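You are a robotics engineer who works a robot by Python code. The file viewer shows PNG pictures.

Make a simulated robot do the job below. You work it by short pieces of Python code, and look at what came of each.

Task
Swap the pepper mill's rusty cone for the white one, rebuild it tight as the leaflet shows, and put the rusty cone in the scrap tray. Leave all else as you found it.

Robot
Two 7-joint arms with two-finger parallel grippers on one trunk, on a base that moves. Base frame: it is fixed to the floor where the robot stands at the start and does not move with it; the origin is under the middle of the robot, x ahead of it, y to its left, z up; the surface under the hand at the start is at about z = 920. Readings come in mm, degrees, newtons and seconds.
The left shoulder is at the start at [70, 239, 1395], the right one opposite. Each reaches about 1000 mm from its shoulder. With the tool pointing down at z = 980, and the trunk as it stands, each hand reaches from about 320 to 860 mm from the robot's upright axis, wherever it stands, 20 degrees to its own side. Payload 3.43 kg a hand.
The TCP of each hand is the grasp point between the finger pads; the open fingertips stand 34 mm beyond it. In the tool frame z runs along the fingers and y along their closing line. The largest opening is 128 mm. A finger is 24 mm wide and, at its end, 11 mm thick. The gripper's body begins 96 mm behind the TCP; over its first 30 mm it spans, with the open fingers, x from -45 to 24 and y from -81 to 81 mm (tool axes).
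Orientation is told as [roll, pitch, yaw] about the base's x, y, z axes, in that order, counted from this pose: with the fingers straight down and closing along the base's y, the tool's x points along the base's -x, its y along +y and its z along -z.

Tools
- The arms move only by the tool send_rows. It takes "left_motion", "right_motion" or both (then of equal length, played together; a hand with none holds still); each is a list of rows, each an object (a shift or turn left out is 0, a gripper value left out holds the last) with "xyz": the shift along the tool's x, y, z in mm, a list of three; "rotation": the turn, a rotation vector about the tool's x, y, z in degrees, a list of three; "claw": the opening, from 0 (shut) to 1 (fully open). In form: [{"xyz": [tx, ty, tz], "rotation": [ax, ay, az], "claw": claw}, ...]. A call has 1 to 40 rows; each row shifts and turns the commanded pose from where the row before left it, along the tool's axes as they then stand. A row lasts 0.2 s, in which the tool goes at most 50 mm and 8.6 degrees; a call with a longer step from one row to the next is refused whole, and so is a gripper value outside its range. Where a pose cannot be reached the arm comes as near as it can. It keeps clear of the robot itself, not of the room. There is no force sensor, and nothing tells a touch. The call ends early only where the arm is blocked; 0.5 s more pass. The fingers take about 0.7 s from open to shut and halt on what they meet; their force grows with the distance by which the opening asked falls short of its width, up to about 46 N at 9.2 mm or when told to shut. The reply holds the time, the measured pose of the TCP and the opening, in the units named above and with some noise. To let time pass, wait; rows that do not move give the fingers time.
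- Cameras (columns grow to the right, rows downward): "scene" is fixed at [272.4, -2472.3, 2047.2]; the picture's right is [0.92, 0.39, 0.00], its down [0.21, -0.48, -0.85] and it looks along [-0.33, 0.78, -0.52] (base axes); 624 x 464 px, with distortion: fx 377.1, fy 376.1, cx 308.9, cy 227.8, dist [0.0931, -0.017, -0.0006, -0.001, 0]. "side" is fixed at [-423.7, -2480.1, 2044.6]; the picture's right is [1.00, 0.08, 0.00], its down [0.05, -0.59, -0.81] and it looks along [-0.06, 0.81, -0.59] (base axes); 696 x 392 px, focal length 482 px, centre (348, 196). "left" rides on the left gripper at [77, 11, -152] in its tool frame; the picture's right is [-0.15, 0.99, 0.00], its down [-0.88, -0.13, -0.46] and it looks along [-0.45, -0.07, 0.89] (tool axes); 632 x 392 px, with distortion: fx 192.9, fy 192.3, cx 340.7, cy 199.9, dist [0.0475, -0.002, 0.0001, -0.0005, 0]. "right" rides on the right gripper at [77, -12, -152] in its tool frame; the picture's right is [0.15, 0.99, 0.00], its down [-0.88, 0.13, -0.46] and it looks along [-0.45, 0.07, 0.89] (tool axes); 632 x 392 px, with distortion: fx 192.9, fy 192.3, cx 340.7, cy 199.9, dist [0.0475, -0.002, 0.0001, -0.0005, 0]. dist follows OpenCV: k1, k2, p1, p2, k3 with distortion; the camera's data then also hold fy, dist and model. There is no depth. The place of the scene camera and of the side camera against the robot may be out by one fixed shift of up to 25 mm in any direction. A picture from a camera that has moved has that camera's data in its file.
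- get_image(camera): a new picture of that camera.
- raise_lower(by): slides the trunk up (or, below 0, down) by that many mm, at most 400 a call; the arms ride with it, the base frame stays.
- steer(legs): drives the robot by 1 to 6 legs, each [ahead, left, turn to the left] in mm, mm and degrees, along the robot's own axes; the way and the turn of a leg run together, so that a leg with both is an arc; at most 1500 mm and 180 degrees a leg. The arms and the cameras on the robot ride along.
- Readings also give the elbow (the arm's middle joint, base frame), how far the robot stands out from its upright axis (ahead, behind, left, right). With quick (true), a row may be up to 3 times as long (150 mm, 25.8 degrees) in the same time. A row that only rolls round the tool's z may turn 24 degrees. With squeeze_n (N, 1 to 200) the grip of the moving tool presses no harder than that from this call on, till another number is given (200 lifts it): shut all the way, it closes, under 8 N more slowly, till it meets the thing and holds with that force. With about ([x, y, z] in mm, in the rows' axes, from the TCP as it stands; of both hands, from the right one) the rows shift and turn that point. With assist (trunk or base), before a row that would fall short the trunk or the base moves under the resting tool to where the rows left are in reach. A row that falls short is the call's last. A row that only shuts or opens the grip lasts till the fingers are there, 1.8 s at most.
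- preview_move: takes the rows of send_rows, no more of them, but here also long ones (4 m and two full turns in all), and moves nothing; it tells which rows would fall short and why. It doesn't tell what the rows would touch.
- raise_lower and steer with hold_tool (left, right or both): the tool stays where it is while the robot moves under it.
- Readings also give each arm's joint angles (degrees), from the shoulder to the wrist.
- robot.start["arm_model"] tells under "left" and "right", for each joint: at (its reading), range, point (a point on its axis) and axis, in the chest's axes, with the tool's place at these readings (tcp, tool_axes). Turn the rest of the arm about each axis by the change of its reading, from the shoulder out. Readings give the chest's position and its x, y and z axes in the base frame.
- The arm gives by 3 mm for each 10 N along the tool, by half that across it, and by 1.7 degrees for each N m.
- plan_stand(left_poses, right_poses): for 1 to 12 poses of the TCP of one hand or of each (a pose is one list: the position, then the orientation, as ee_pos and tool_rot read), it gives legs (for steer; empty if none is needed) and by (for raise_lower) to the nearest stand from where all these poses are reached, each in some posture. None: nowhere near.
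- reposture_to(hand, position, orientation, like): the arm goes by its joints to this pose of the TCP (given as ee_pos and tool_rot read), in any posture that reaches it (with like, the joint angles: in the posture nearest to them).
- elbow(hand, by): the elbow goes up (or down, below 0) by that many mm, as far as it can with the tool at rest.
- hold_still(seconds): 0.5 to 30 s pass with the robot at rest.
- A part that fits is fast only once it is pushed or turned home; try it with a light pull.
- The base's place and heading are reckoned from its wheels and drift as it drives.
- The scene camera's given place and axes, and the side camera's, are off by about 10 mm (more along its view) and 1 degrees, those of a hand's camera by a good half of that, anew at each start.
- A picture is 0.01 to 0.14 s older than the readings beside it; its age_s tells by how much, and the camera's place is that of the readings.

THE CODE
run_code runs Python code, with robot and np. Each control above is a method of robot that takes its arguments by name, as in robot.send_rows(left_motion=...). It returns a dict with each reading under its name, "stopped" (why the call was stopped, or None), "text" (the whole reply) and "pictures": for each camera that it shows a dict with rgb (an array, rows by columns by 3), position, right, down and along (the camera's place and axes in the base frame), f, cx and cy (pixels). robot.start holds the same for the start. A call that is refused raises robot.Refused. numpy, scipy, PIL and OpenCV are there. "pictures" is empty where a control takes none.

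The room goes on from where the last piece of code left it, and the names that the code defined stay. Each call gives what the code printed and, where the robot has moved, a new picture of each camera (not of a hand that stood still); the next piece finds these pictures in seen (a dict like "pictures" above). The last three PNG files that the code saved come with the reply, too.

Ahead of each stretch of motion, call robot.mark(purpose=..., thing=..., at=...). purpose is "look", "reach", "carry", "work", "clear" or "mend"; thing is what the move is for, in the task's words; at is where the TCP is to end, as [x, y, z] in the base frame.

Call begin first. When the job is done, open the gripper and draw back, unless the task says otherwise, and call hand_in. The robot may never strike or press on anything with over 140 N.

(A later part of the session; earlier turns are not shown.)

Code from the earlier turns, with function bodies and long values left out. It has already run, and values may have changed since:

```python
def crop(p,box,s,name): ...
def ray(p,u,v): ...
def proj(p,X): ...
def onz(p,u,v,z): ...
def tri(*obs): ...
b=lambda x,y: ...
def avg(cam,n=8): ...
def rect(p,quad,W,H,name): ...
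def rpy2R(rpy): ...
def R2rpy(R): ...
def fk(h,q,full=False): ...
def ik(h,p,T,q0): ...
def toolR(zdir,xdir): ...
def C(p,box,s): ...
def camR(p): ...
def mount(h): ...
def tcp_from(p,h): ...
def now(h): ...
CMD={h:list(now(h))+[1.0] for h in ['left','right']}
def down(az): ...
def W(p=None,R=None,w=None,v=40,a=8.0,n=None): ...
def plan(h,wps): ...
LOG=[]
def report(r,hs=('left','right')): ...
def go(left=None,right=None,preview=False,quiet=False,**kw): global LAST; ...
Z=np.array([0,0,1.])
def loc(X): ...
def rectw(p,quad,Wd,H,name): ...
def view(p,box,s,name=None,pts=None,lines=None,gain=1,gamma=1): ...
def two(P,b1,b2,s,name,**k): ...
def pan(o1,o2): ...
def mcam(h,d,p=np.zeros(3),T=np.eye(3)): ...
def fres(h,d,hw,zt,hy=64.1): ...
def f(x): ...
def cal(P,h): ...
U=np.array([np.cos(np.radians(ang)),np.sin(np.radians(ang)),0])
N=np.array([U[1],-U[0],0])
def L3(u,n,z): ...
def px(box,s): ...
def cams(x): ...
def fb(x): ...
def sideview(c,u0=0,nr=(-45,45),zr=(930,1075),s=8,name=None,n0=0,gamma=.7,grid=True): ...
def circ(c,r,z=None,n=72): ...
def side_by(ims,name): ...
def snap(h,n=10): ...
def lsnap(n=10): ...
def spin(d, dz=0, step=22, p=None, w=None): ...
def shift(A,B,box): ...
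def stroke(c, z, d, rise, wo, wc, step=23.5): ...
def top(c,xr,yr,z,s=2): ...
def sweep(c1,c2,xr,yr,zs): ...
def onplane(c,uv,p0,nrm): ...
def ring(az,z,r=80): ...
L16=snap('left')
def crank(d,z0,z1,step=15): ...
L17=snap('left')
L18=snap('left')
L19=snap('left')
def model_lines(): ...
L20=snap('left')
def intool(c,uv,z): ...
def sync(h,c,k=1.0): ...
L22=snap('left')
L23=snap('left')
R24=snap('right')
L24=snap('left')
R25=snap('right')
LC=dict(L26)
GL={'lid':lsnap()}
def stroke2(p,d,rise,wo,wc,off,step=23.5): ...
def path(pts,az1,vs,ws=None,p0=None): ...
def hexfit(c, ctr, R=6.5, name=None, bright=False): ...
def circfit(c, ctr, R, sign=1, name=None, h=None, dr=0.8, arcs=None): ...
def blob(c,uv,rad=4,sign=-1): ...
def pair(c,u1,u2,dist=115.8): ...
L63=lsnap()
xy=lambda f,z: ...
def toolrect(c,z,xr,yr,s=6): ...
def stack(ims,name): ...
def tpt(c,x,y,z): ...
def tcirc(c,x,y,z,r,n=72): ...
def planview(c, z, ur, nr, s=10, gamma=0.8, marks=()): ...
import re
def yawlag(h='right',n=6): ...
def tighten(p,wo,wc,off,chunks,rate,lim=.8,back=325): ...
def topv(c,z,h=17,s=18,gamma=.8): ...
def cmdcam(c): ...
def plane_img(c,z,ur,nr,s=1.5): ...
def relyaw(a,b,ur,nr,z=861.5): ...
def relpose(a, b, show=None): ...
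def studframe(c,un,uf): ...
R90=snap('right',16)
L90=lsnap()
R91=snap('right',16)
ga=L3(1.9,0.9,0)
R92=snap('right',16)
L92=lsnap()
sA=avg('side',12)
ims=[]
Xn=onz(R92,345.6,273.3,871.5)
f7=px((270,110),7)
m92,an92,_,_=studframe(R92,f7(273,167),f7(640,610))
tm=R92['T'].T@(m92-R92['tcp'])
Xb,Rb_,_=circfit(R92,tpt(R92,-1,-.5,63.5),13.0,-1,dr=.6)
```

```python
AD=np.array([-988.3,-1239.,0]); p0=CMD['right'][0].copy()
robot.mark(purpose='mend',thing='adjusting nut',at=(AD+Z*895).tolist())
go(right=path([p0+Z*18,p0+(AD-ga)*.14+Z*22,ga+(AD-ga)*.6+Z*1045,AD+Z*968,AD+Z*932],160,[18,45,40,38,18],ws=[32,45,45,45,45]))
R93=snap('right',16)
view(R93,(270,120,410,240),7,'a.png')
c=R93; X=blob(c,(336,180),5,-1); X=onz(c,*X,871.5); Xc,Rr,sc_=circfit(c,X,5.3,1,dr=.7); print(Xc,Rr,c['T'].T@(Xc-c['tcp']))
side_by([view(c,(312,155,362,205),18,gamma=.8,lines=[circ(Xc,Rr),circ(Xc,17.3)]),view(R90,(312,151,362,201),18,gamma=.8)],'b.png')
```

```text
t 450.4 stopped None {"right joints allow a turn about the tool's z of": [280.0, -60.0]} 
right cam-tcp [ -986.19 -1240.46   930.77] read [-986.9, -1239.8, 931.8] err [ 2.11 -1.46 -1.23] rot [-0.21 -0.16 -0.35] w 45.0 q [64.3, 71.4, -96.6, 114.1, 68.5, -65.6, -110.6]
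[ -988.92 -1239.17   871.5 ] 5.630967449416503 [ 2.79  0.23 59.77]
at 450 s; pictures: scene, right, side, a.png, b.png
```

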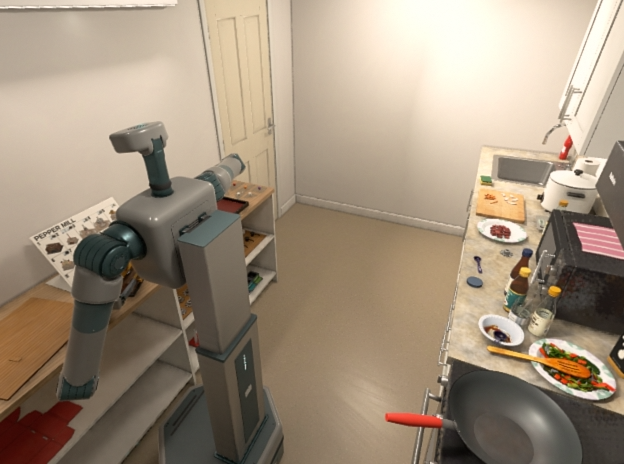

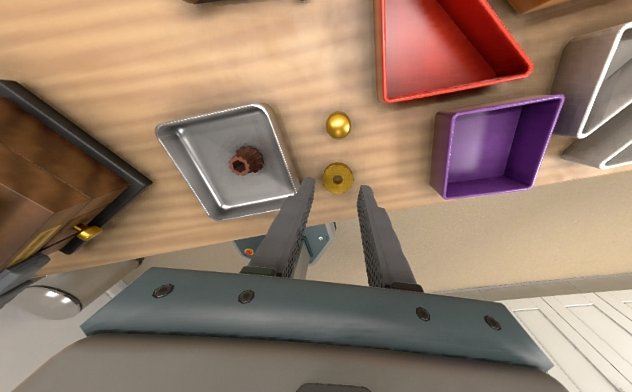

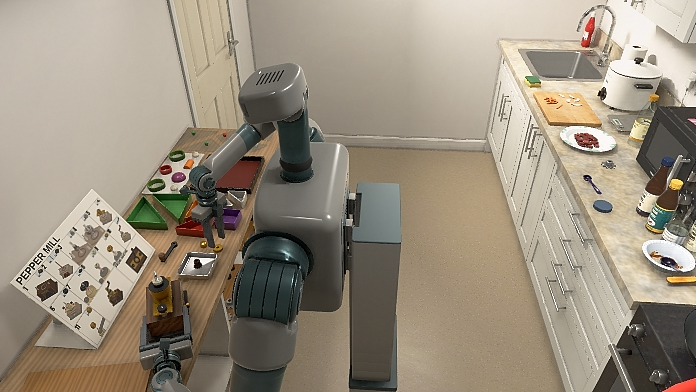

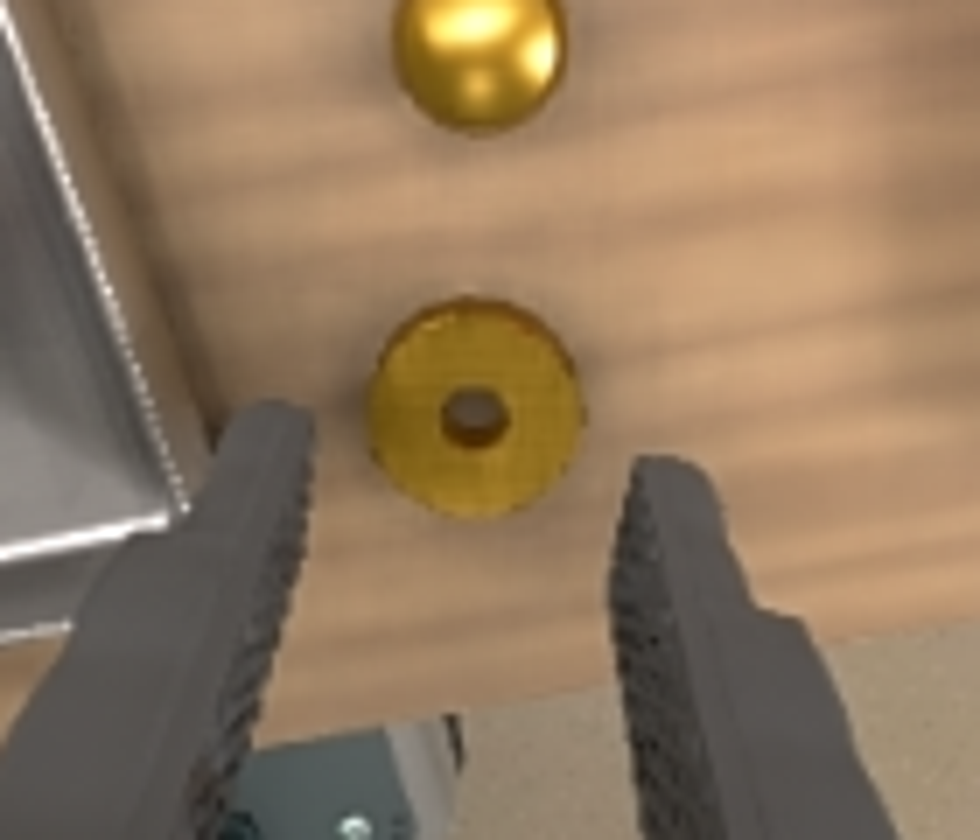

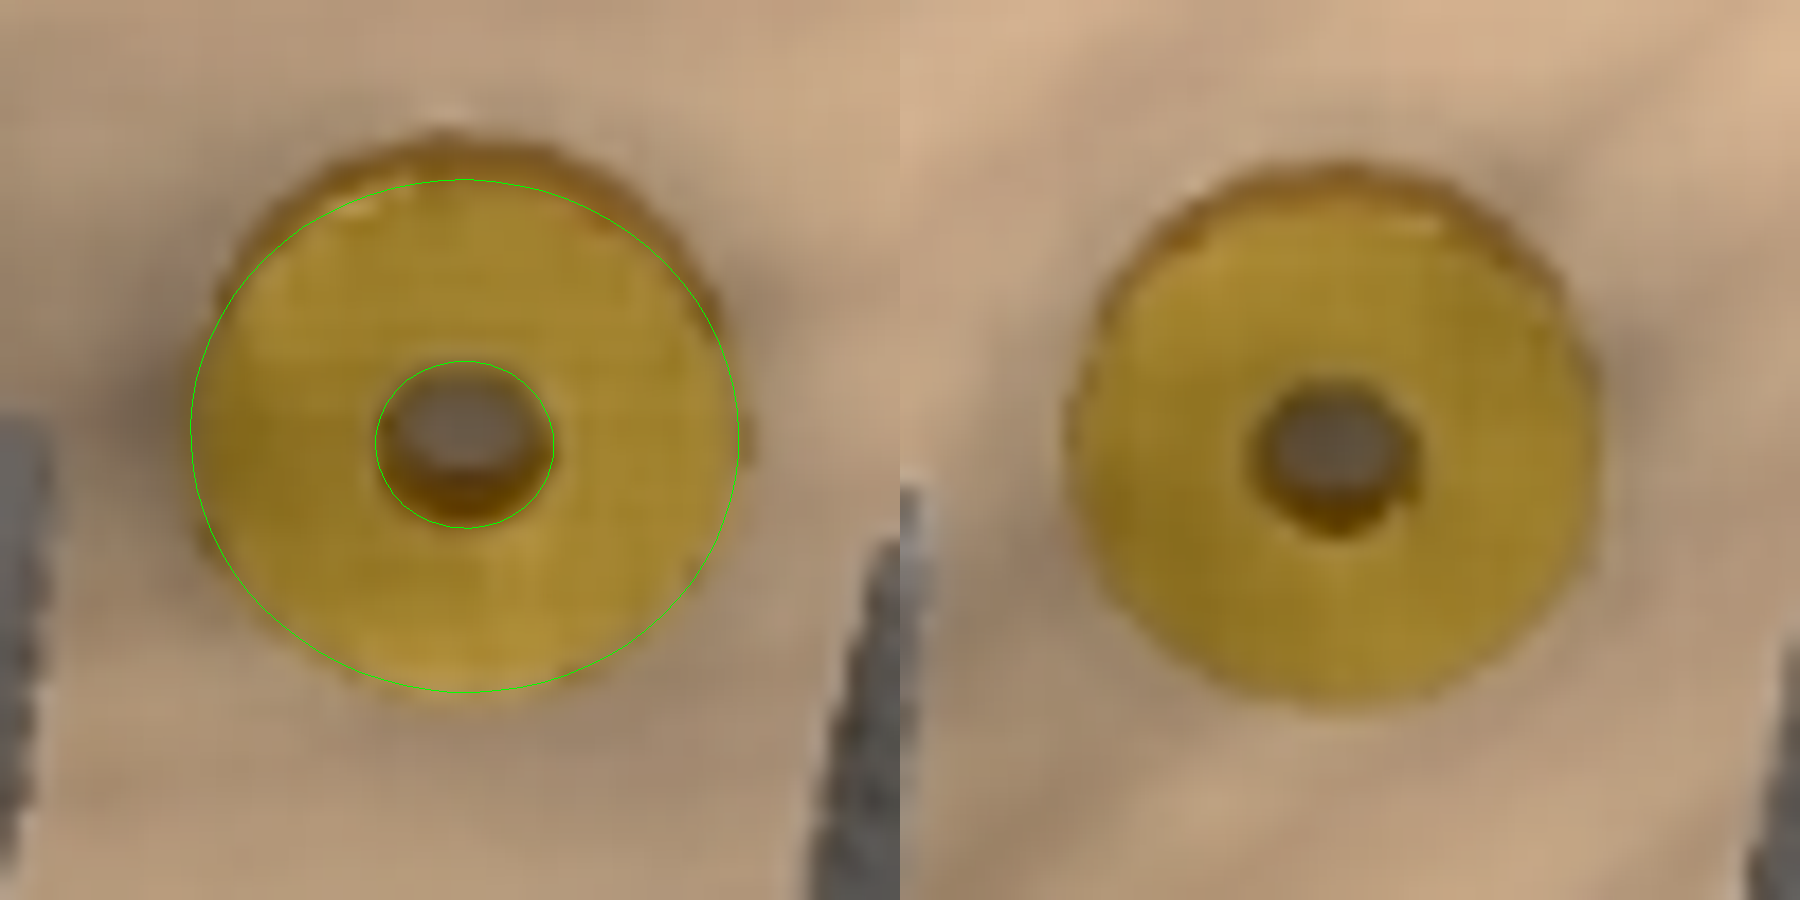

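```python
t_=c['T'].T@(Xc-c['tcp']); p=CMD['right'][0]+CMD['right'][1]@np.array([t_[0],t_[1],0]); p[2]=895.6
robot.mark(purpose='mend',thing='adjusting nut',at=p.tolist())
go(right=[W(p+Z*12,v=13),W(p,v=5),W(w=18)])
R94=snap('right',12)
go(right=[W(p+Z*18,v=9)])
R95=snap('right',12)
side_by([view(c,(305,165,370,225),10,gamma=.8,lines=[tcirc(c,0,0,24.5,17.3)]) for c in (R91,R94,R95)],'a.png')
```

```text
t 452.2 stopped None {"right joints allow a turn about the tool's z of": [290.0, -60.0]} 
right cam-tcp [ -989.92 -1238.54   893.68] read [-989.8, -1239.1, 893.5] err [ 0.92 -0.71 -1.92] rot [-0.09 -0.04 -0.44] w 34.7 q [61.0, 69.0, -97.4, 110.0, 66.4, -62.0, -110.8]
t 453.6 stopped None {"right joints allow a turn about the tool's z of": [290.0, -60.0]} 
right cam-tcp [ -989.46 -1238.1    912.54] read [-988.6, -1237.5, 910.9] err [ 1.39 -0.27 -1.06] rot [-0.24 -0.13 -0.33] w 34.7 q [62.2, 70.2, -96.6, 111.8, 67.5, -63.8, -111.0]
at 454 s; pictures: scene, right, side, a.png
```

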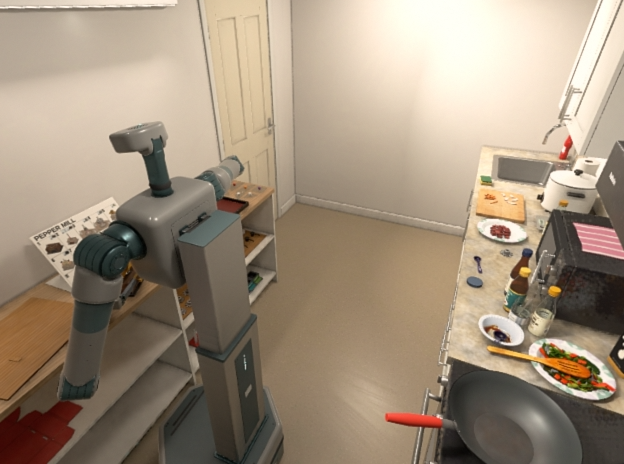

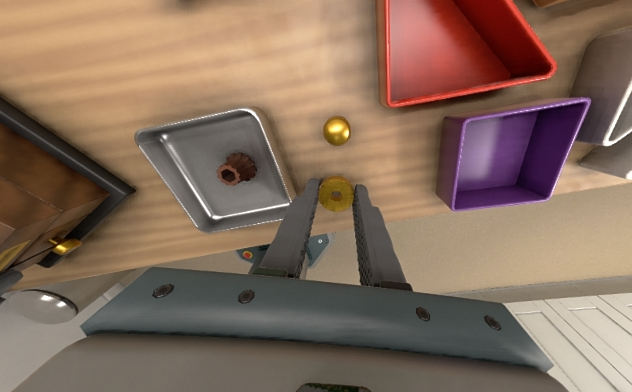

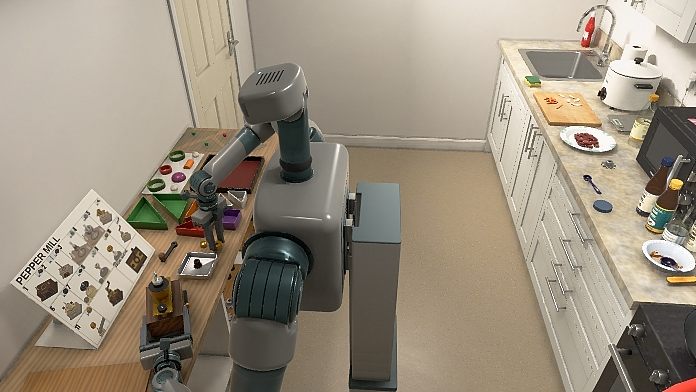

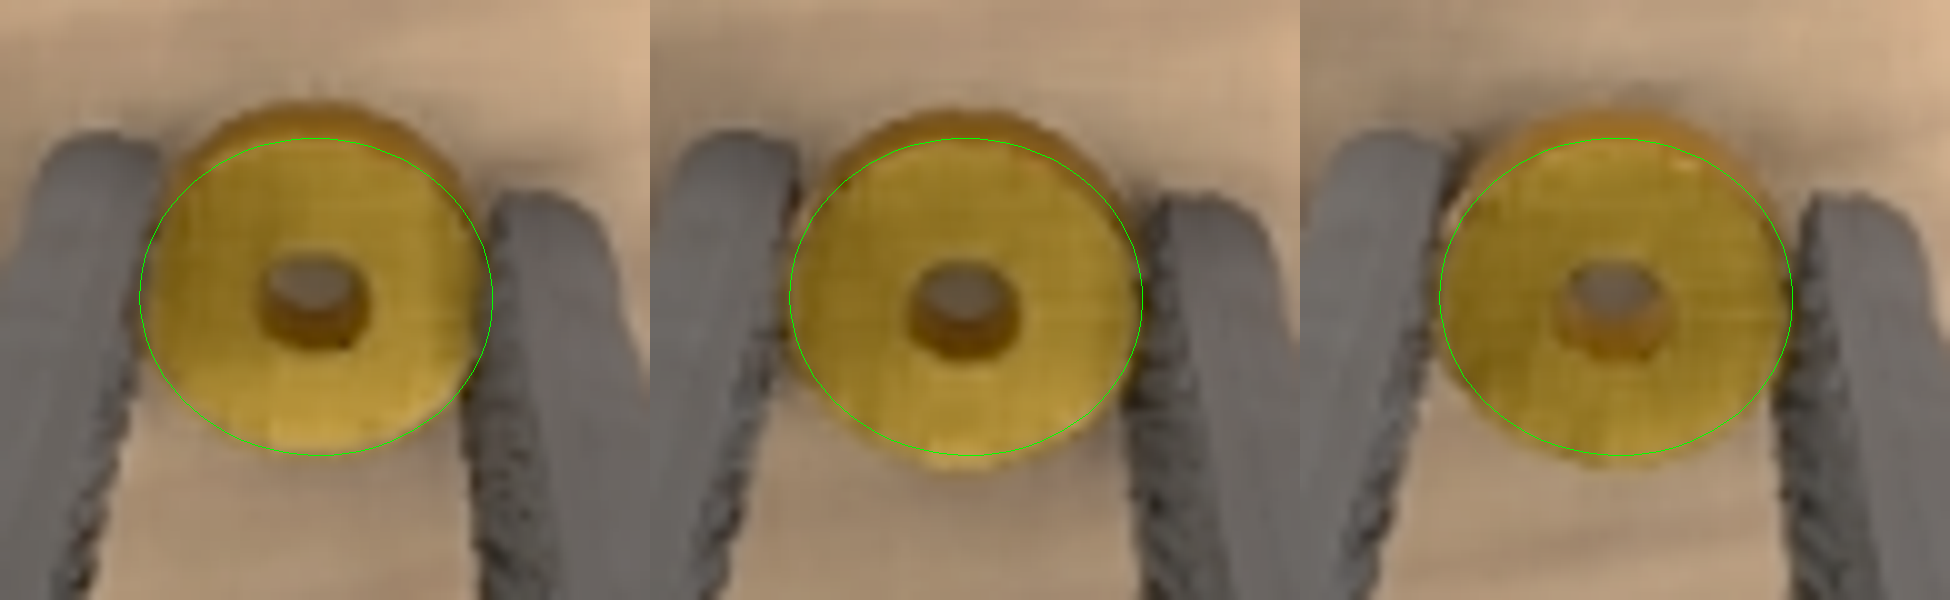

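```python
p0=CMD['right'][0].copy(); ga=L3(2.4,2.3,0); dxy=ga-np.r_[p0[:2],0]
robot.mark(purpose='carry',thing='adjusting nut',at=(ga+Z*1062).tolist())
go(right=path([p0+dxy*.05+Z*45,p0+dxy*.55+Z*162,ga-dxy*.1+Z*1108,ga+Z*1106,ga+Z*1096],248,[25,42,36,16,10])+[W(ga+Z*1083,v=6)])
R96=snap('right',16); L96=lsnap()
side_by([sideview(L96,0,(-35,35),(1000,1066),14),view(R96,(305,165,370,225),14,lines=[tcirc(R96,-.5,0,24.5,17.3),tcirc(R96,-.5,0,24.5,5.3)],gamma=.8)],'a.png')
```

```text
t 458.0 stopped None {"right joints allow a turn about the tool's z of": [340.0, -10.0]} 
right cam-tcp [-1042.6  -1550.57  1082.35] read [-1043.9, -1549.7, 1082.6] err [ 1.49 -2.92 -0.65] rot [-0.08 -0.18 -0.17] w 34.7 q [82.0, 34.3, -92.4, 117.9, 80.8, -86.9, -162.7]
at 458 s; pictures: scene, right, side, a.png
```

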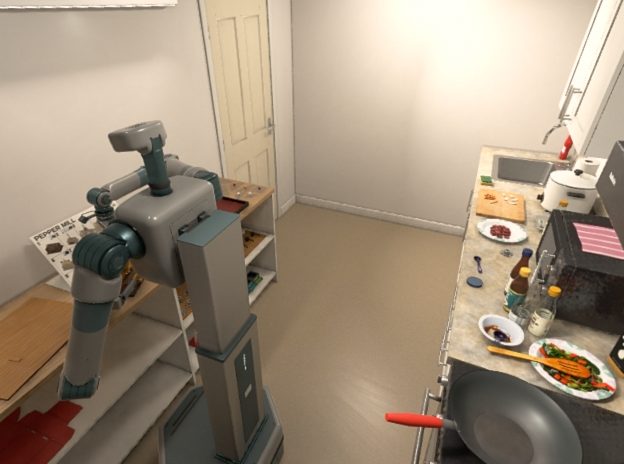

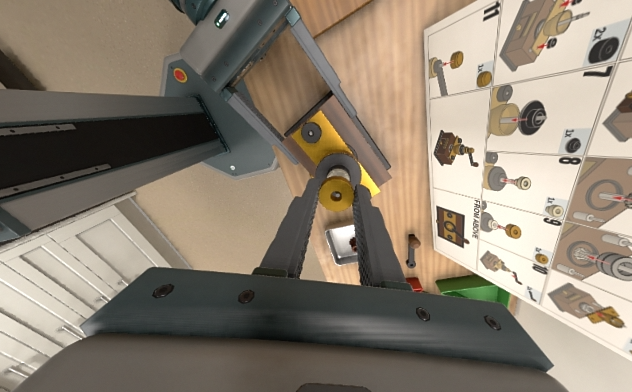

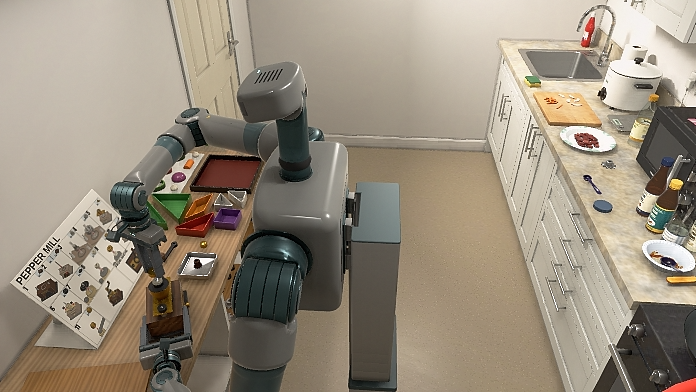

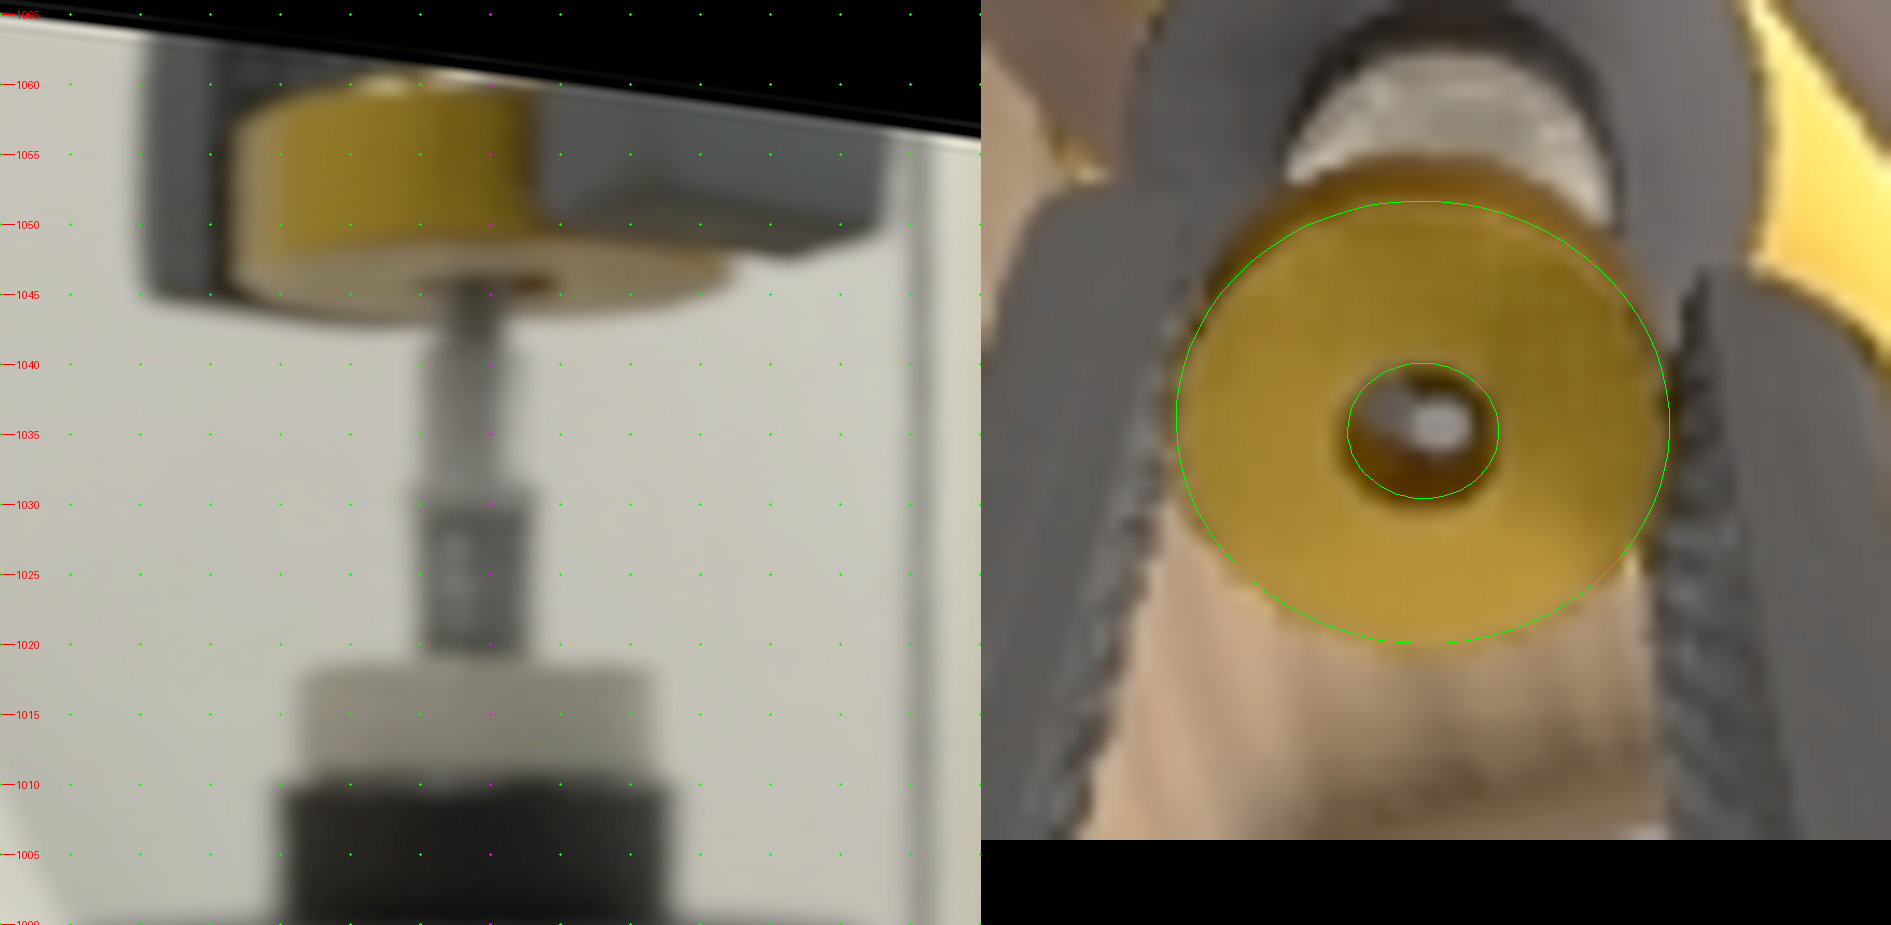

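```python
ga=ga+U*1.2-N*.65
robot.mark(purpose='carry',thing='adjusting nut',at=(ga+Z*1062).tolist())
go(right=[W(ga+Z*1080,v=4),W(ga+Z*1071,v=4.5),W(ga+Z*1064.5,v=2.2)])
R97=snap('right',16); L97=lsnap()
side_by([sideview(L97,0,(-35,35),(1000,1066),14),view(R97,(305,165,370,225),14,lines=[tcirc(R97,-.5,0,24.5,17.3),tcirc(R97,-.5,0,24.5,5.3)],gamma=.8)],'a.png')
```

```text
t 459.6 stopped None {"right joints allow a turn about the tool's z of": [340.0, -10.0]} 
right cam-tcp [-1044.23 -1549.7   1068.68] read [-1044.9, -1550.3, 1068.3] err [ 0.96 -2.86  4.18] rot [-0.25 -0.02 -0.11] w 34.7 q [80.6, 34.4, -93.0, 117.1, 79.1, -85.9, -163.3]
at 460 s; pictures: scene, right, side, a.png
```

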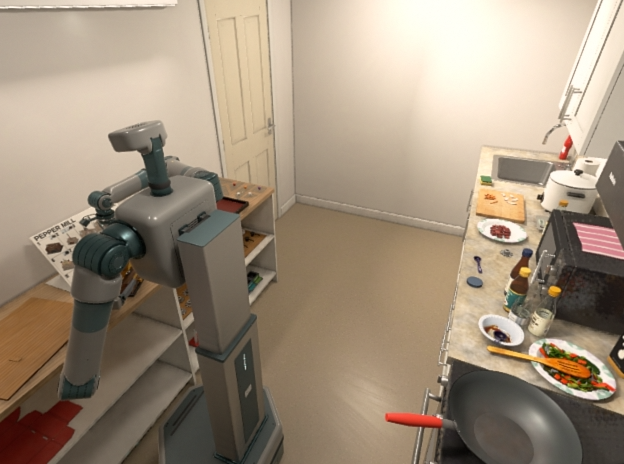

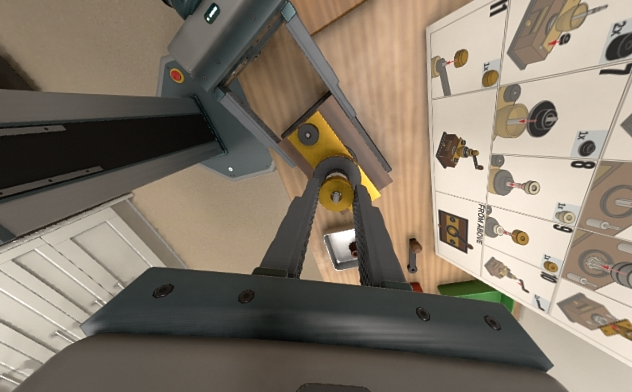

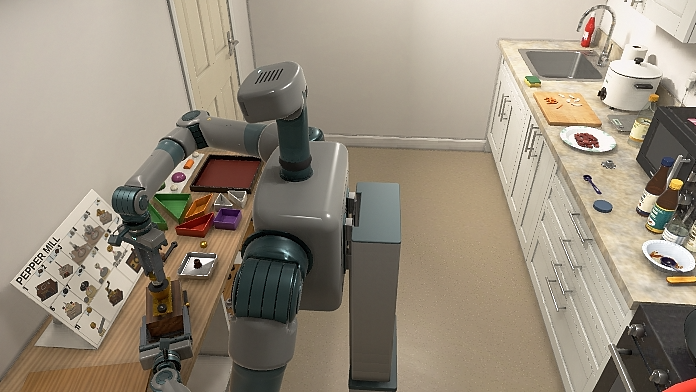

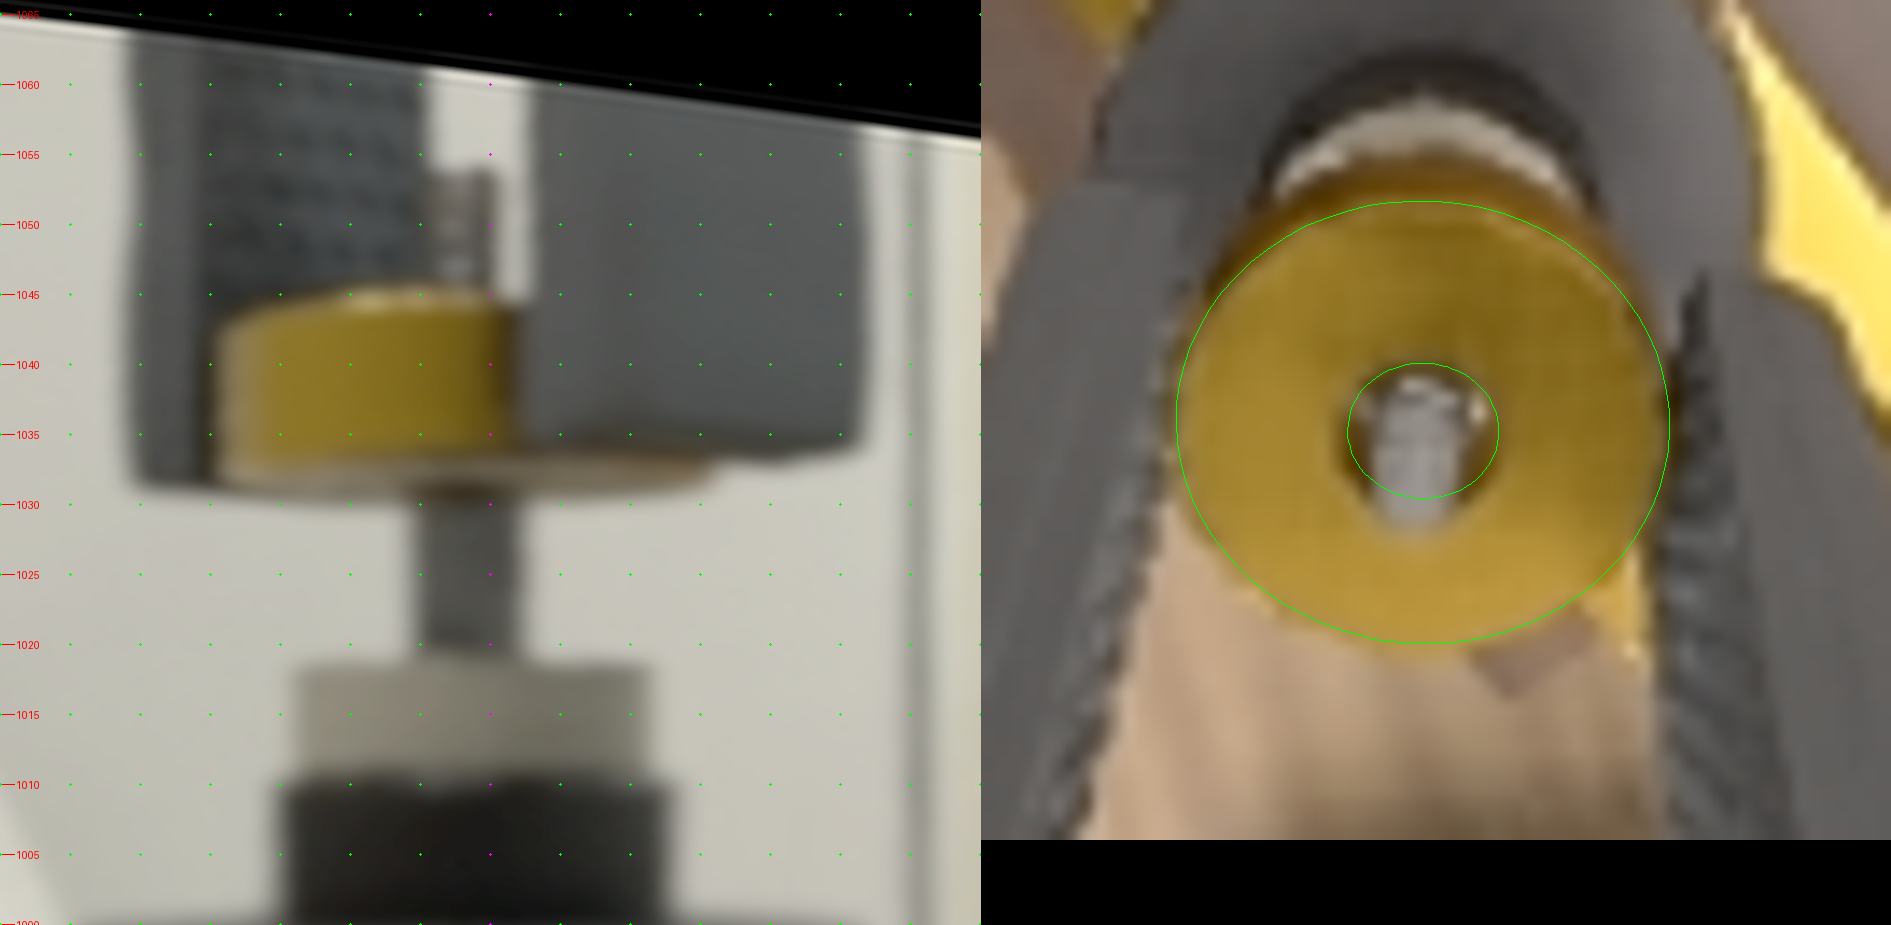

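```python
robot.mark(purpose='work',thing='adjusting nut',at=(ga+Z*1062).tolist())
go(right=[W(ga+Z*1067.3)]+spin(-120,dz=-.5,p=ga+Z*1067.3,step=15))
R98=snap('right',16); L98=lsnap()
side_by([sideview(L98,0,(-35,35),(1000,1066),14),view(R98,(305,165,370,225),14,lines=[tcirc(R98,-.5,0,24.5,17.3),tcirc(R98,-.5,0,24.5,5.3)],gamma=.8)],'a.png')
```

```text
t 462.1 stopped None {"right joints allow a turn about the tool's z of": [220.0, -130.0]} 
right cam-tcp [-1043.04 -1547.88  1067.63] read [-1045.2, -1548.5, 1069.3] err [ 2.15 -1.04  0.83] rot [-0.28  0.14  0.15] w 34.7 q [75.0, 34.4, -85.4, 117.4, 77.1, -91.8, -44.8]
at 462 s; pictures: scene, right, side, a.png
```

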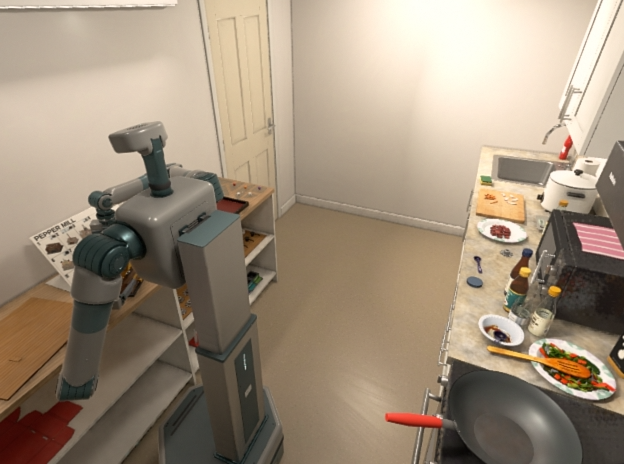

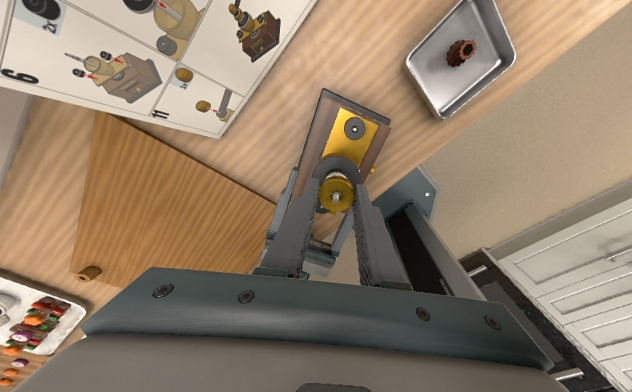

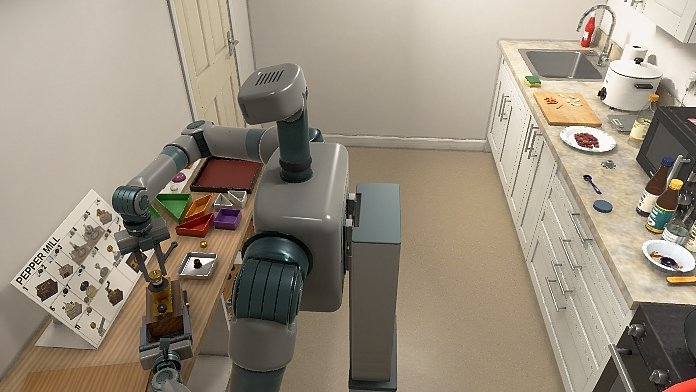

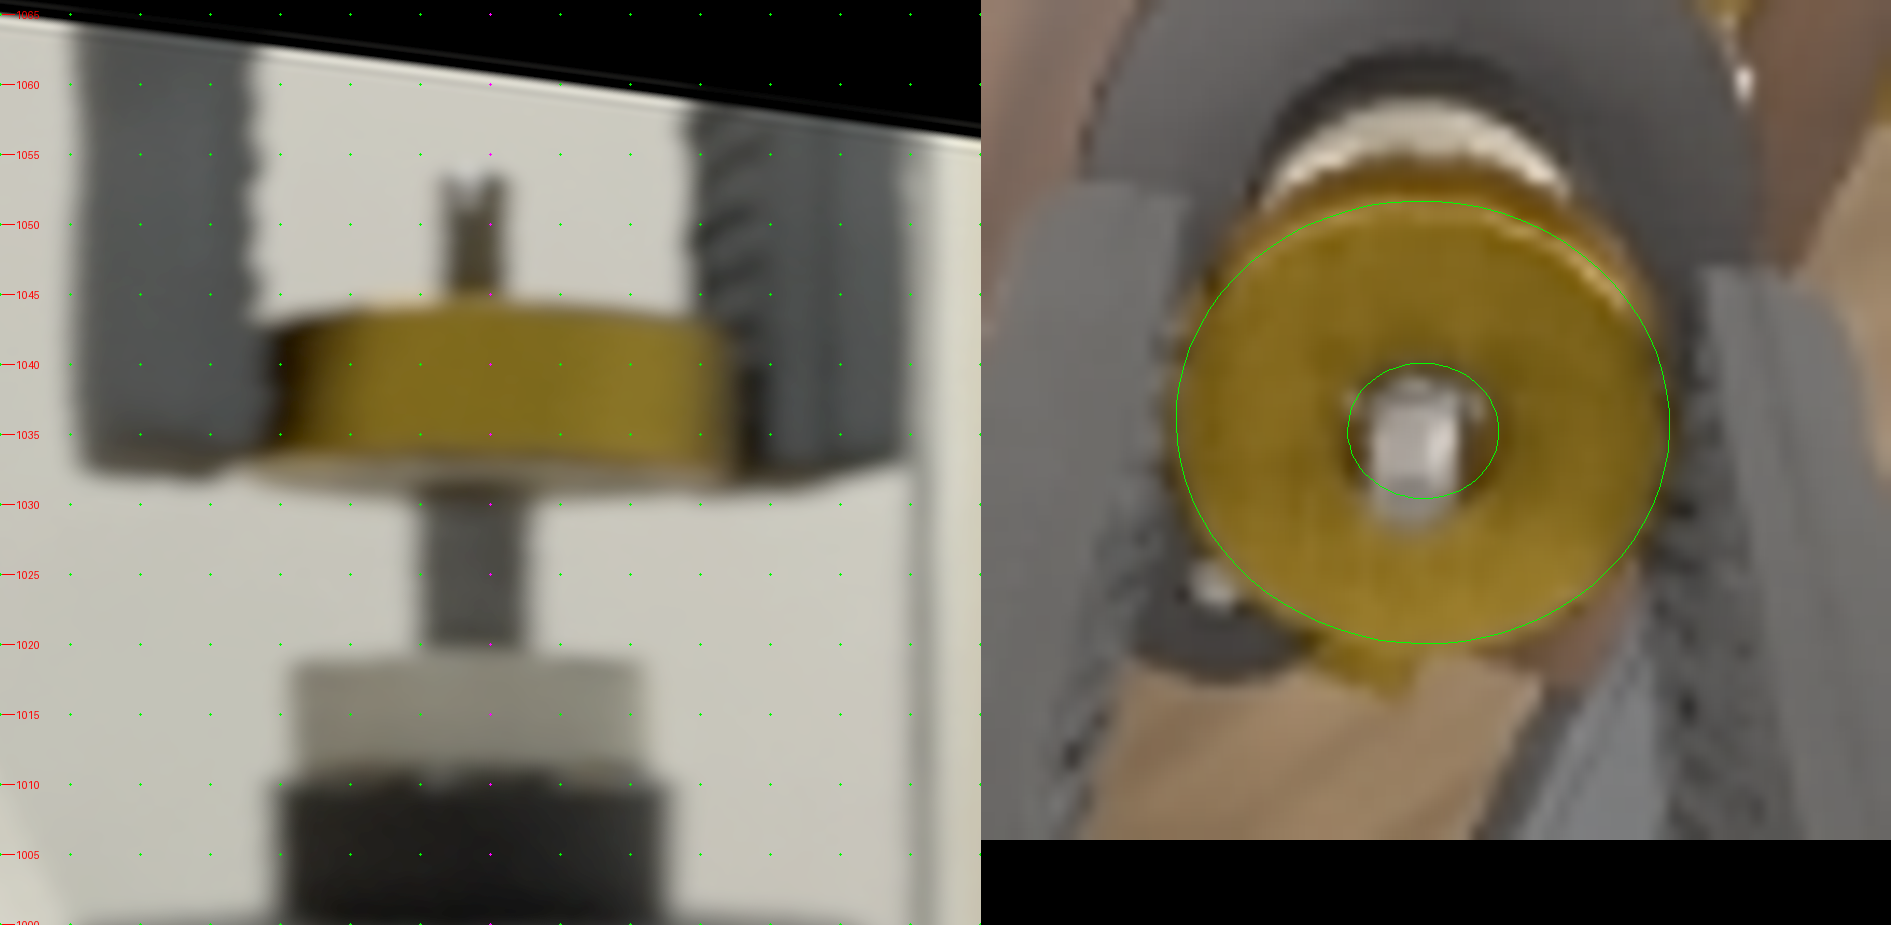

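```python
R98=snap('right',30); L98=lsnap(30)
for c in (R95,R96,R97,R98):
    X,Rr,s_=circfit(c,tpt(c,-.8,-.2,23.8),5.5,1,dr=.6); print(c['T'].T@(X-c['tcp']),round(Rr,2))
bx=(326,184,347,207)
side_by([view(c,bx,30,gamma=.8,lines=[tcirc(c,-.7,-.3,23.8,5.5),tcirc(c,-.7,-.3,12.8,2.5)]) for c in (R96,R97,R98)],'a.png')
def prof(l,z0,z1,nr=(-25,25)):
    o=rectw(l,[L3(0,nr[0],z1),L3(0,nr[1],z1),L3(0,nr[1],z0),L3(0,nr[0],z0)],(nr[1]-nr[0])*10+1,11,None).astype(float); return o.mean(0)
import matplotlib; matplotlib.use('Agg')
```

```text
[-0.84 -0.13 23.8 ] 6.01
[-0.79 -0.26 23.8 ] 5.68
[-0.93 -0.04 23.8 ] 6.27
[ 0.47 -0.44 23.8 ] 6.92
Traceback (most recent call last):
  File "code144", line 9, in <module>
    import matplotlib; matplotlib.use('Agg')
    ^^^^^^^^^^^^^^^^^
ModuleNotFoundError: No module named 'matplotlib'
at 462 s; pictures: a.png
```

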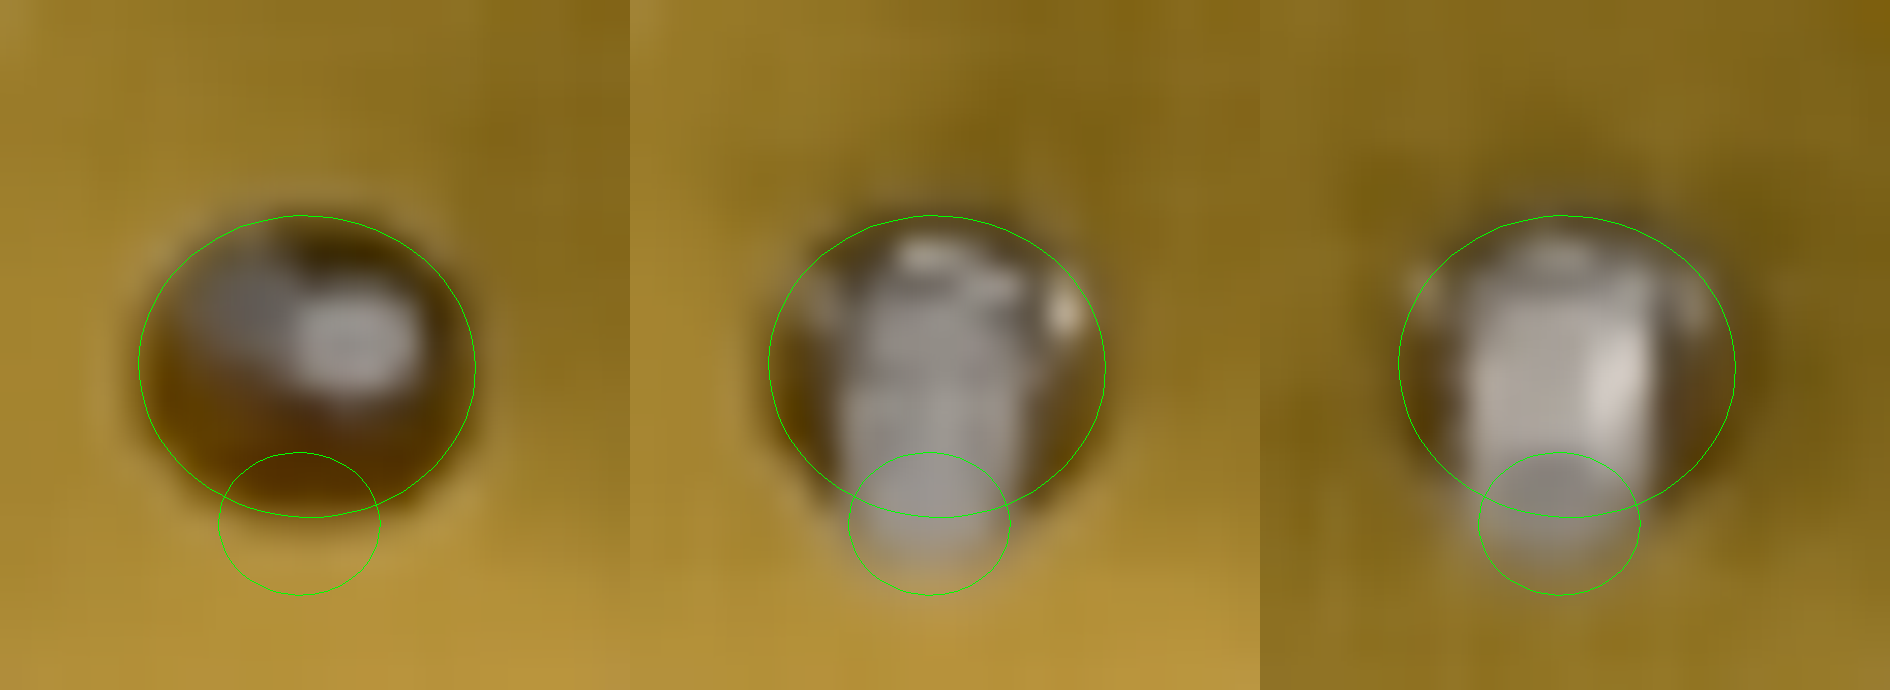

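```python
ims=[]
for c in (L16,L17,L18,L19,L20,L22):
    uv=proj(c,L3(0,0,1030)); ims.append(view(c,(int(uv[0])-27,int(uv[1])-35,int(uv[0])+27,int(uv[1])+35),6,gamma=.7))
side_by(ims,'b.png')
side_by([sideview(l,0,(-10,8),(1012,1057),20,gamma=1,grid=False) for l in (L63,L90,L96,dict(LC,rgb=GL['lid']['rgb']),L98)],'c.png')
```

```text
at 462 s; pictures: b.png, c.png
```

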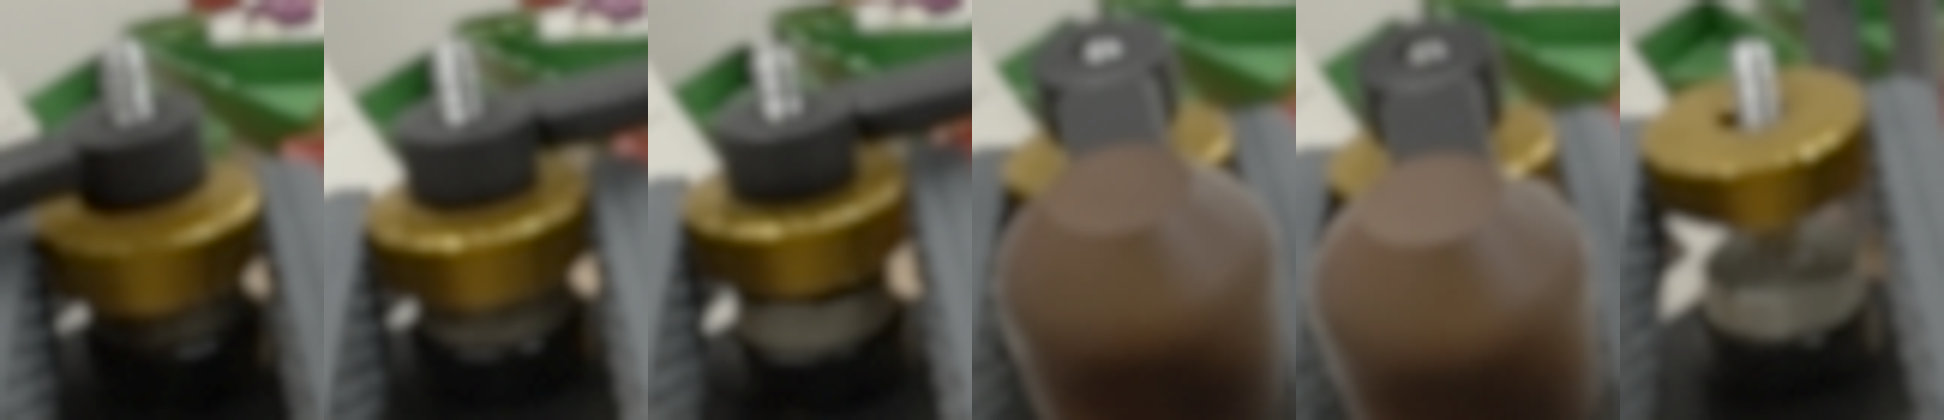

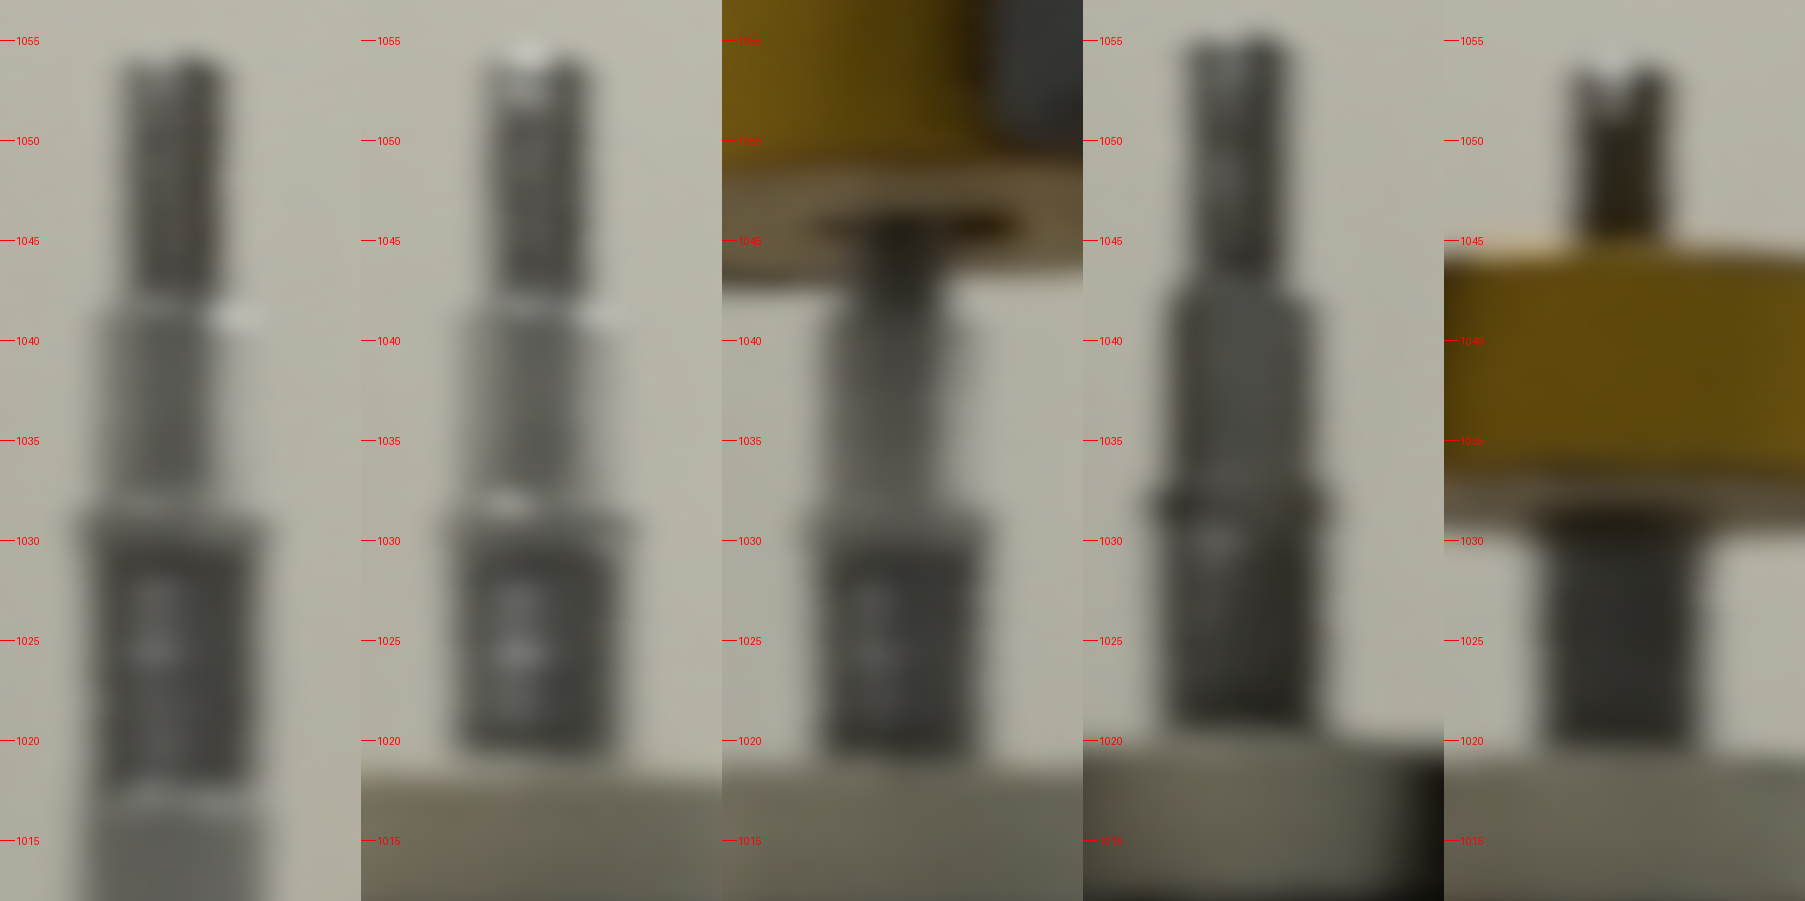

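```python
robot.mark(purpose='work',thing='adjusting nut',at=(ga+Z*1071).tolist())
go(right=[W(ga+Z*1071.2,v=2.5)])
R99=snap('right',24); L99=lsnap(24)
side_by([sideview(L99,0,(-35,35),(1000,1066),14),sideview(L98,0,(-35,35),(1000,1066),14)],'a.png')
side_by([view(c,bx,30,gamma=.8,lines=[tcirc(c,-.7,-.3,23.8,5.5),tcirc(c,-.7,-.3,z,2.5)]) for c,z in ((R98,12.8),(R99,14.8))],'b.png')
```

```text
t 462.9 stopped None {"right joints allow a turn about the tool's z of": [220.0, -130.0]} 
right cam-tcp [-1043.81 -1548.6   1067.64] read [-1044.5, -1547.2, 1068.5] err [ 1.39 -1.76 -3.56] rot [-0.18 -0.17  0.09] w 34.7 q [75.2, 34.4, -85.4, 117.4, 77.3, -92.1, -44.6]
at 463 s; pictures: scene, side, a.png, b.png
```

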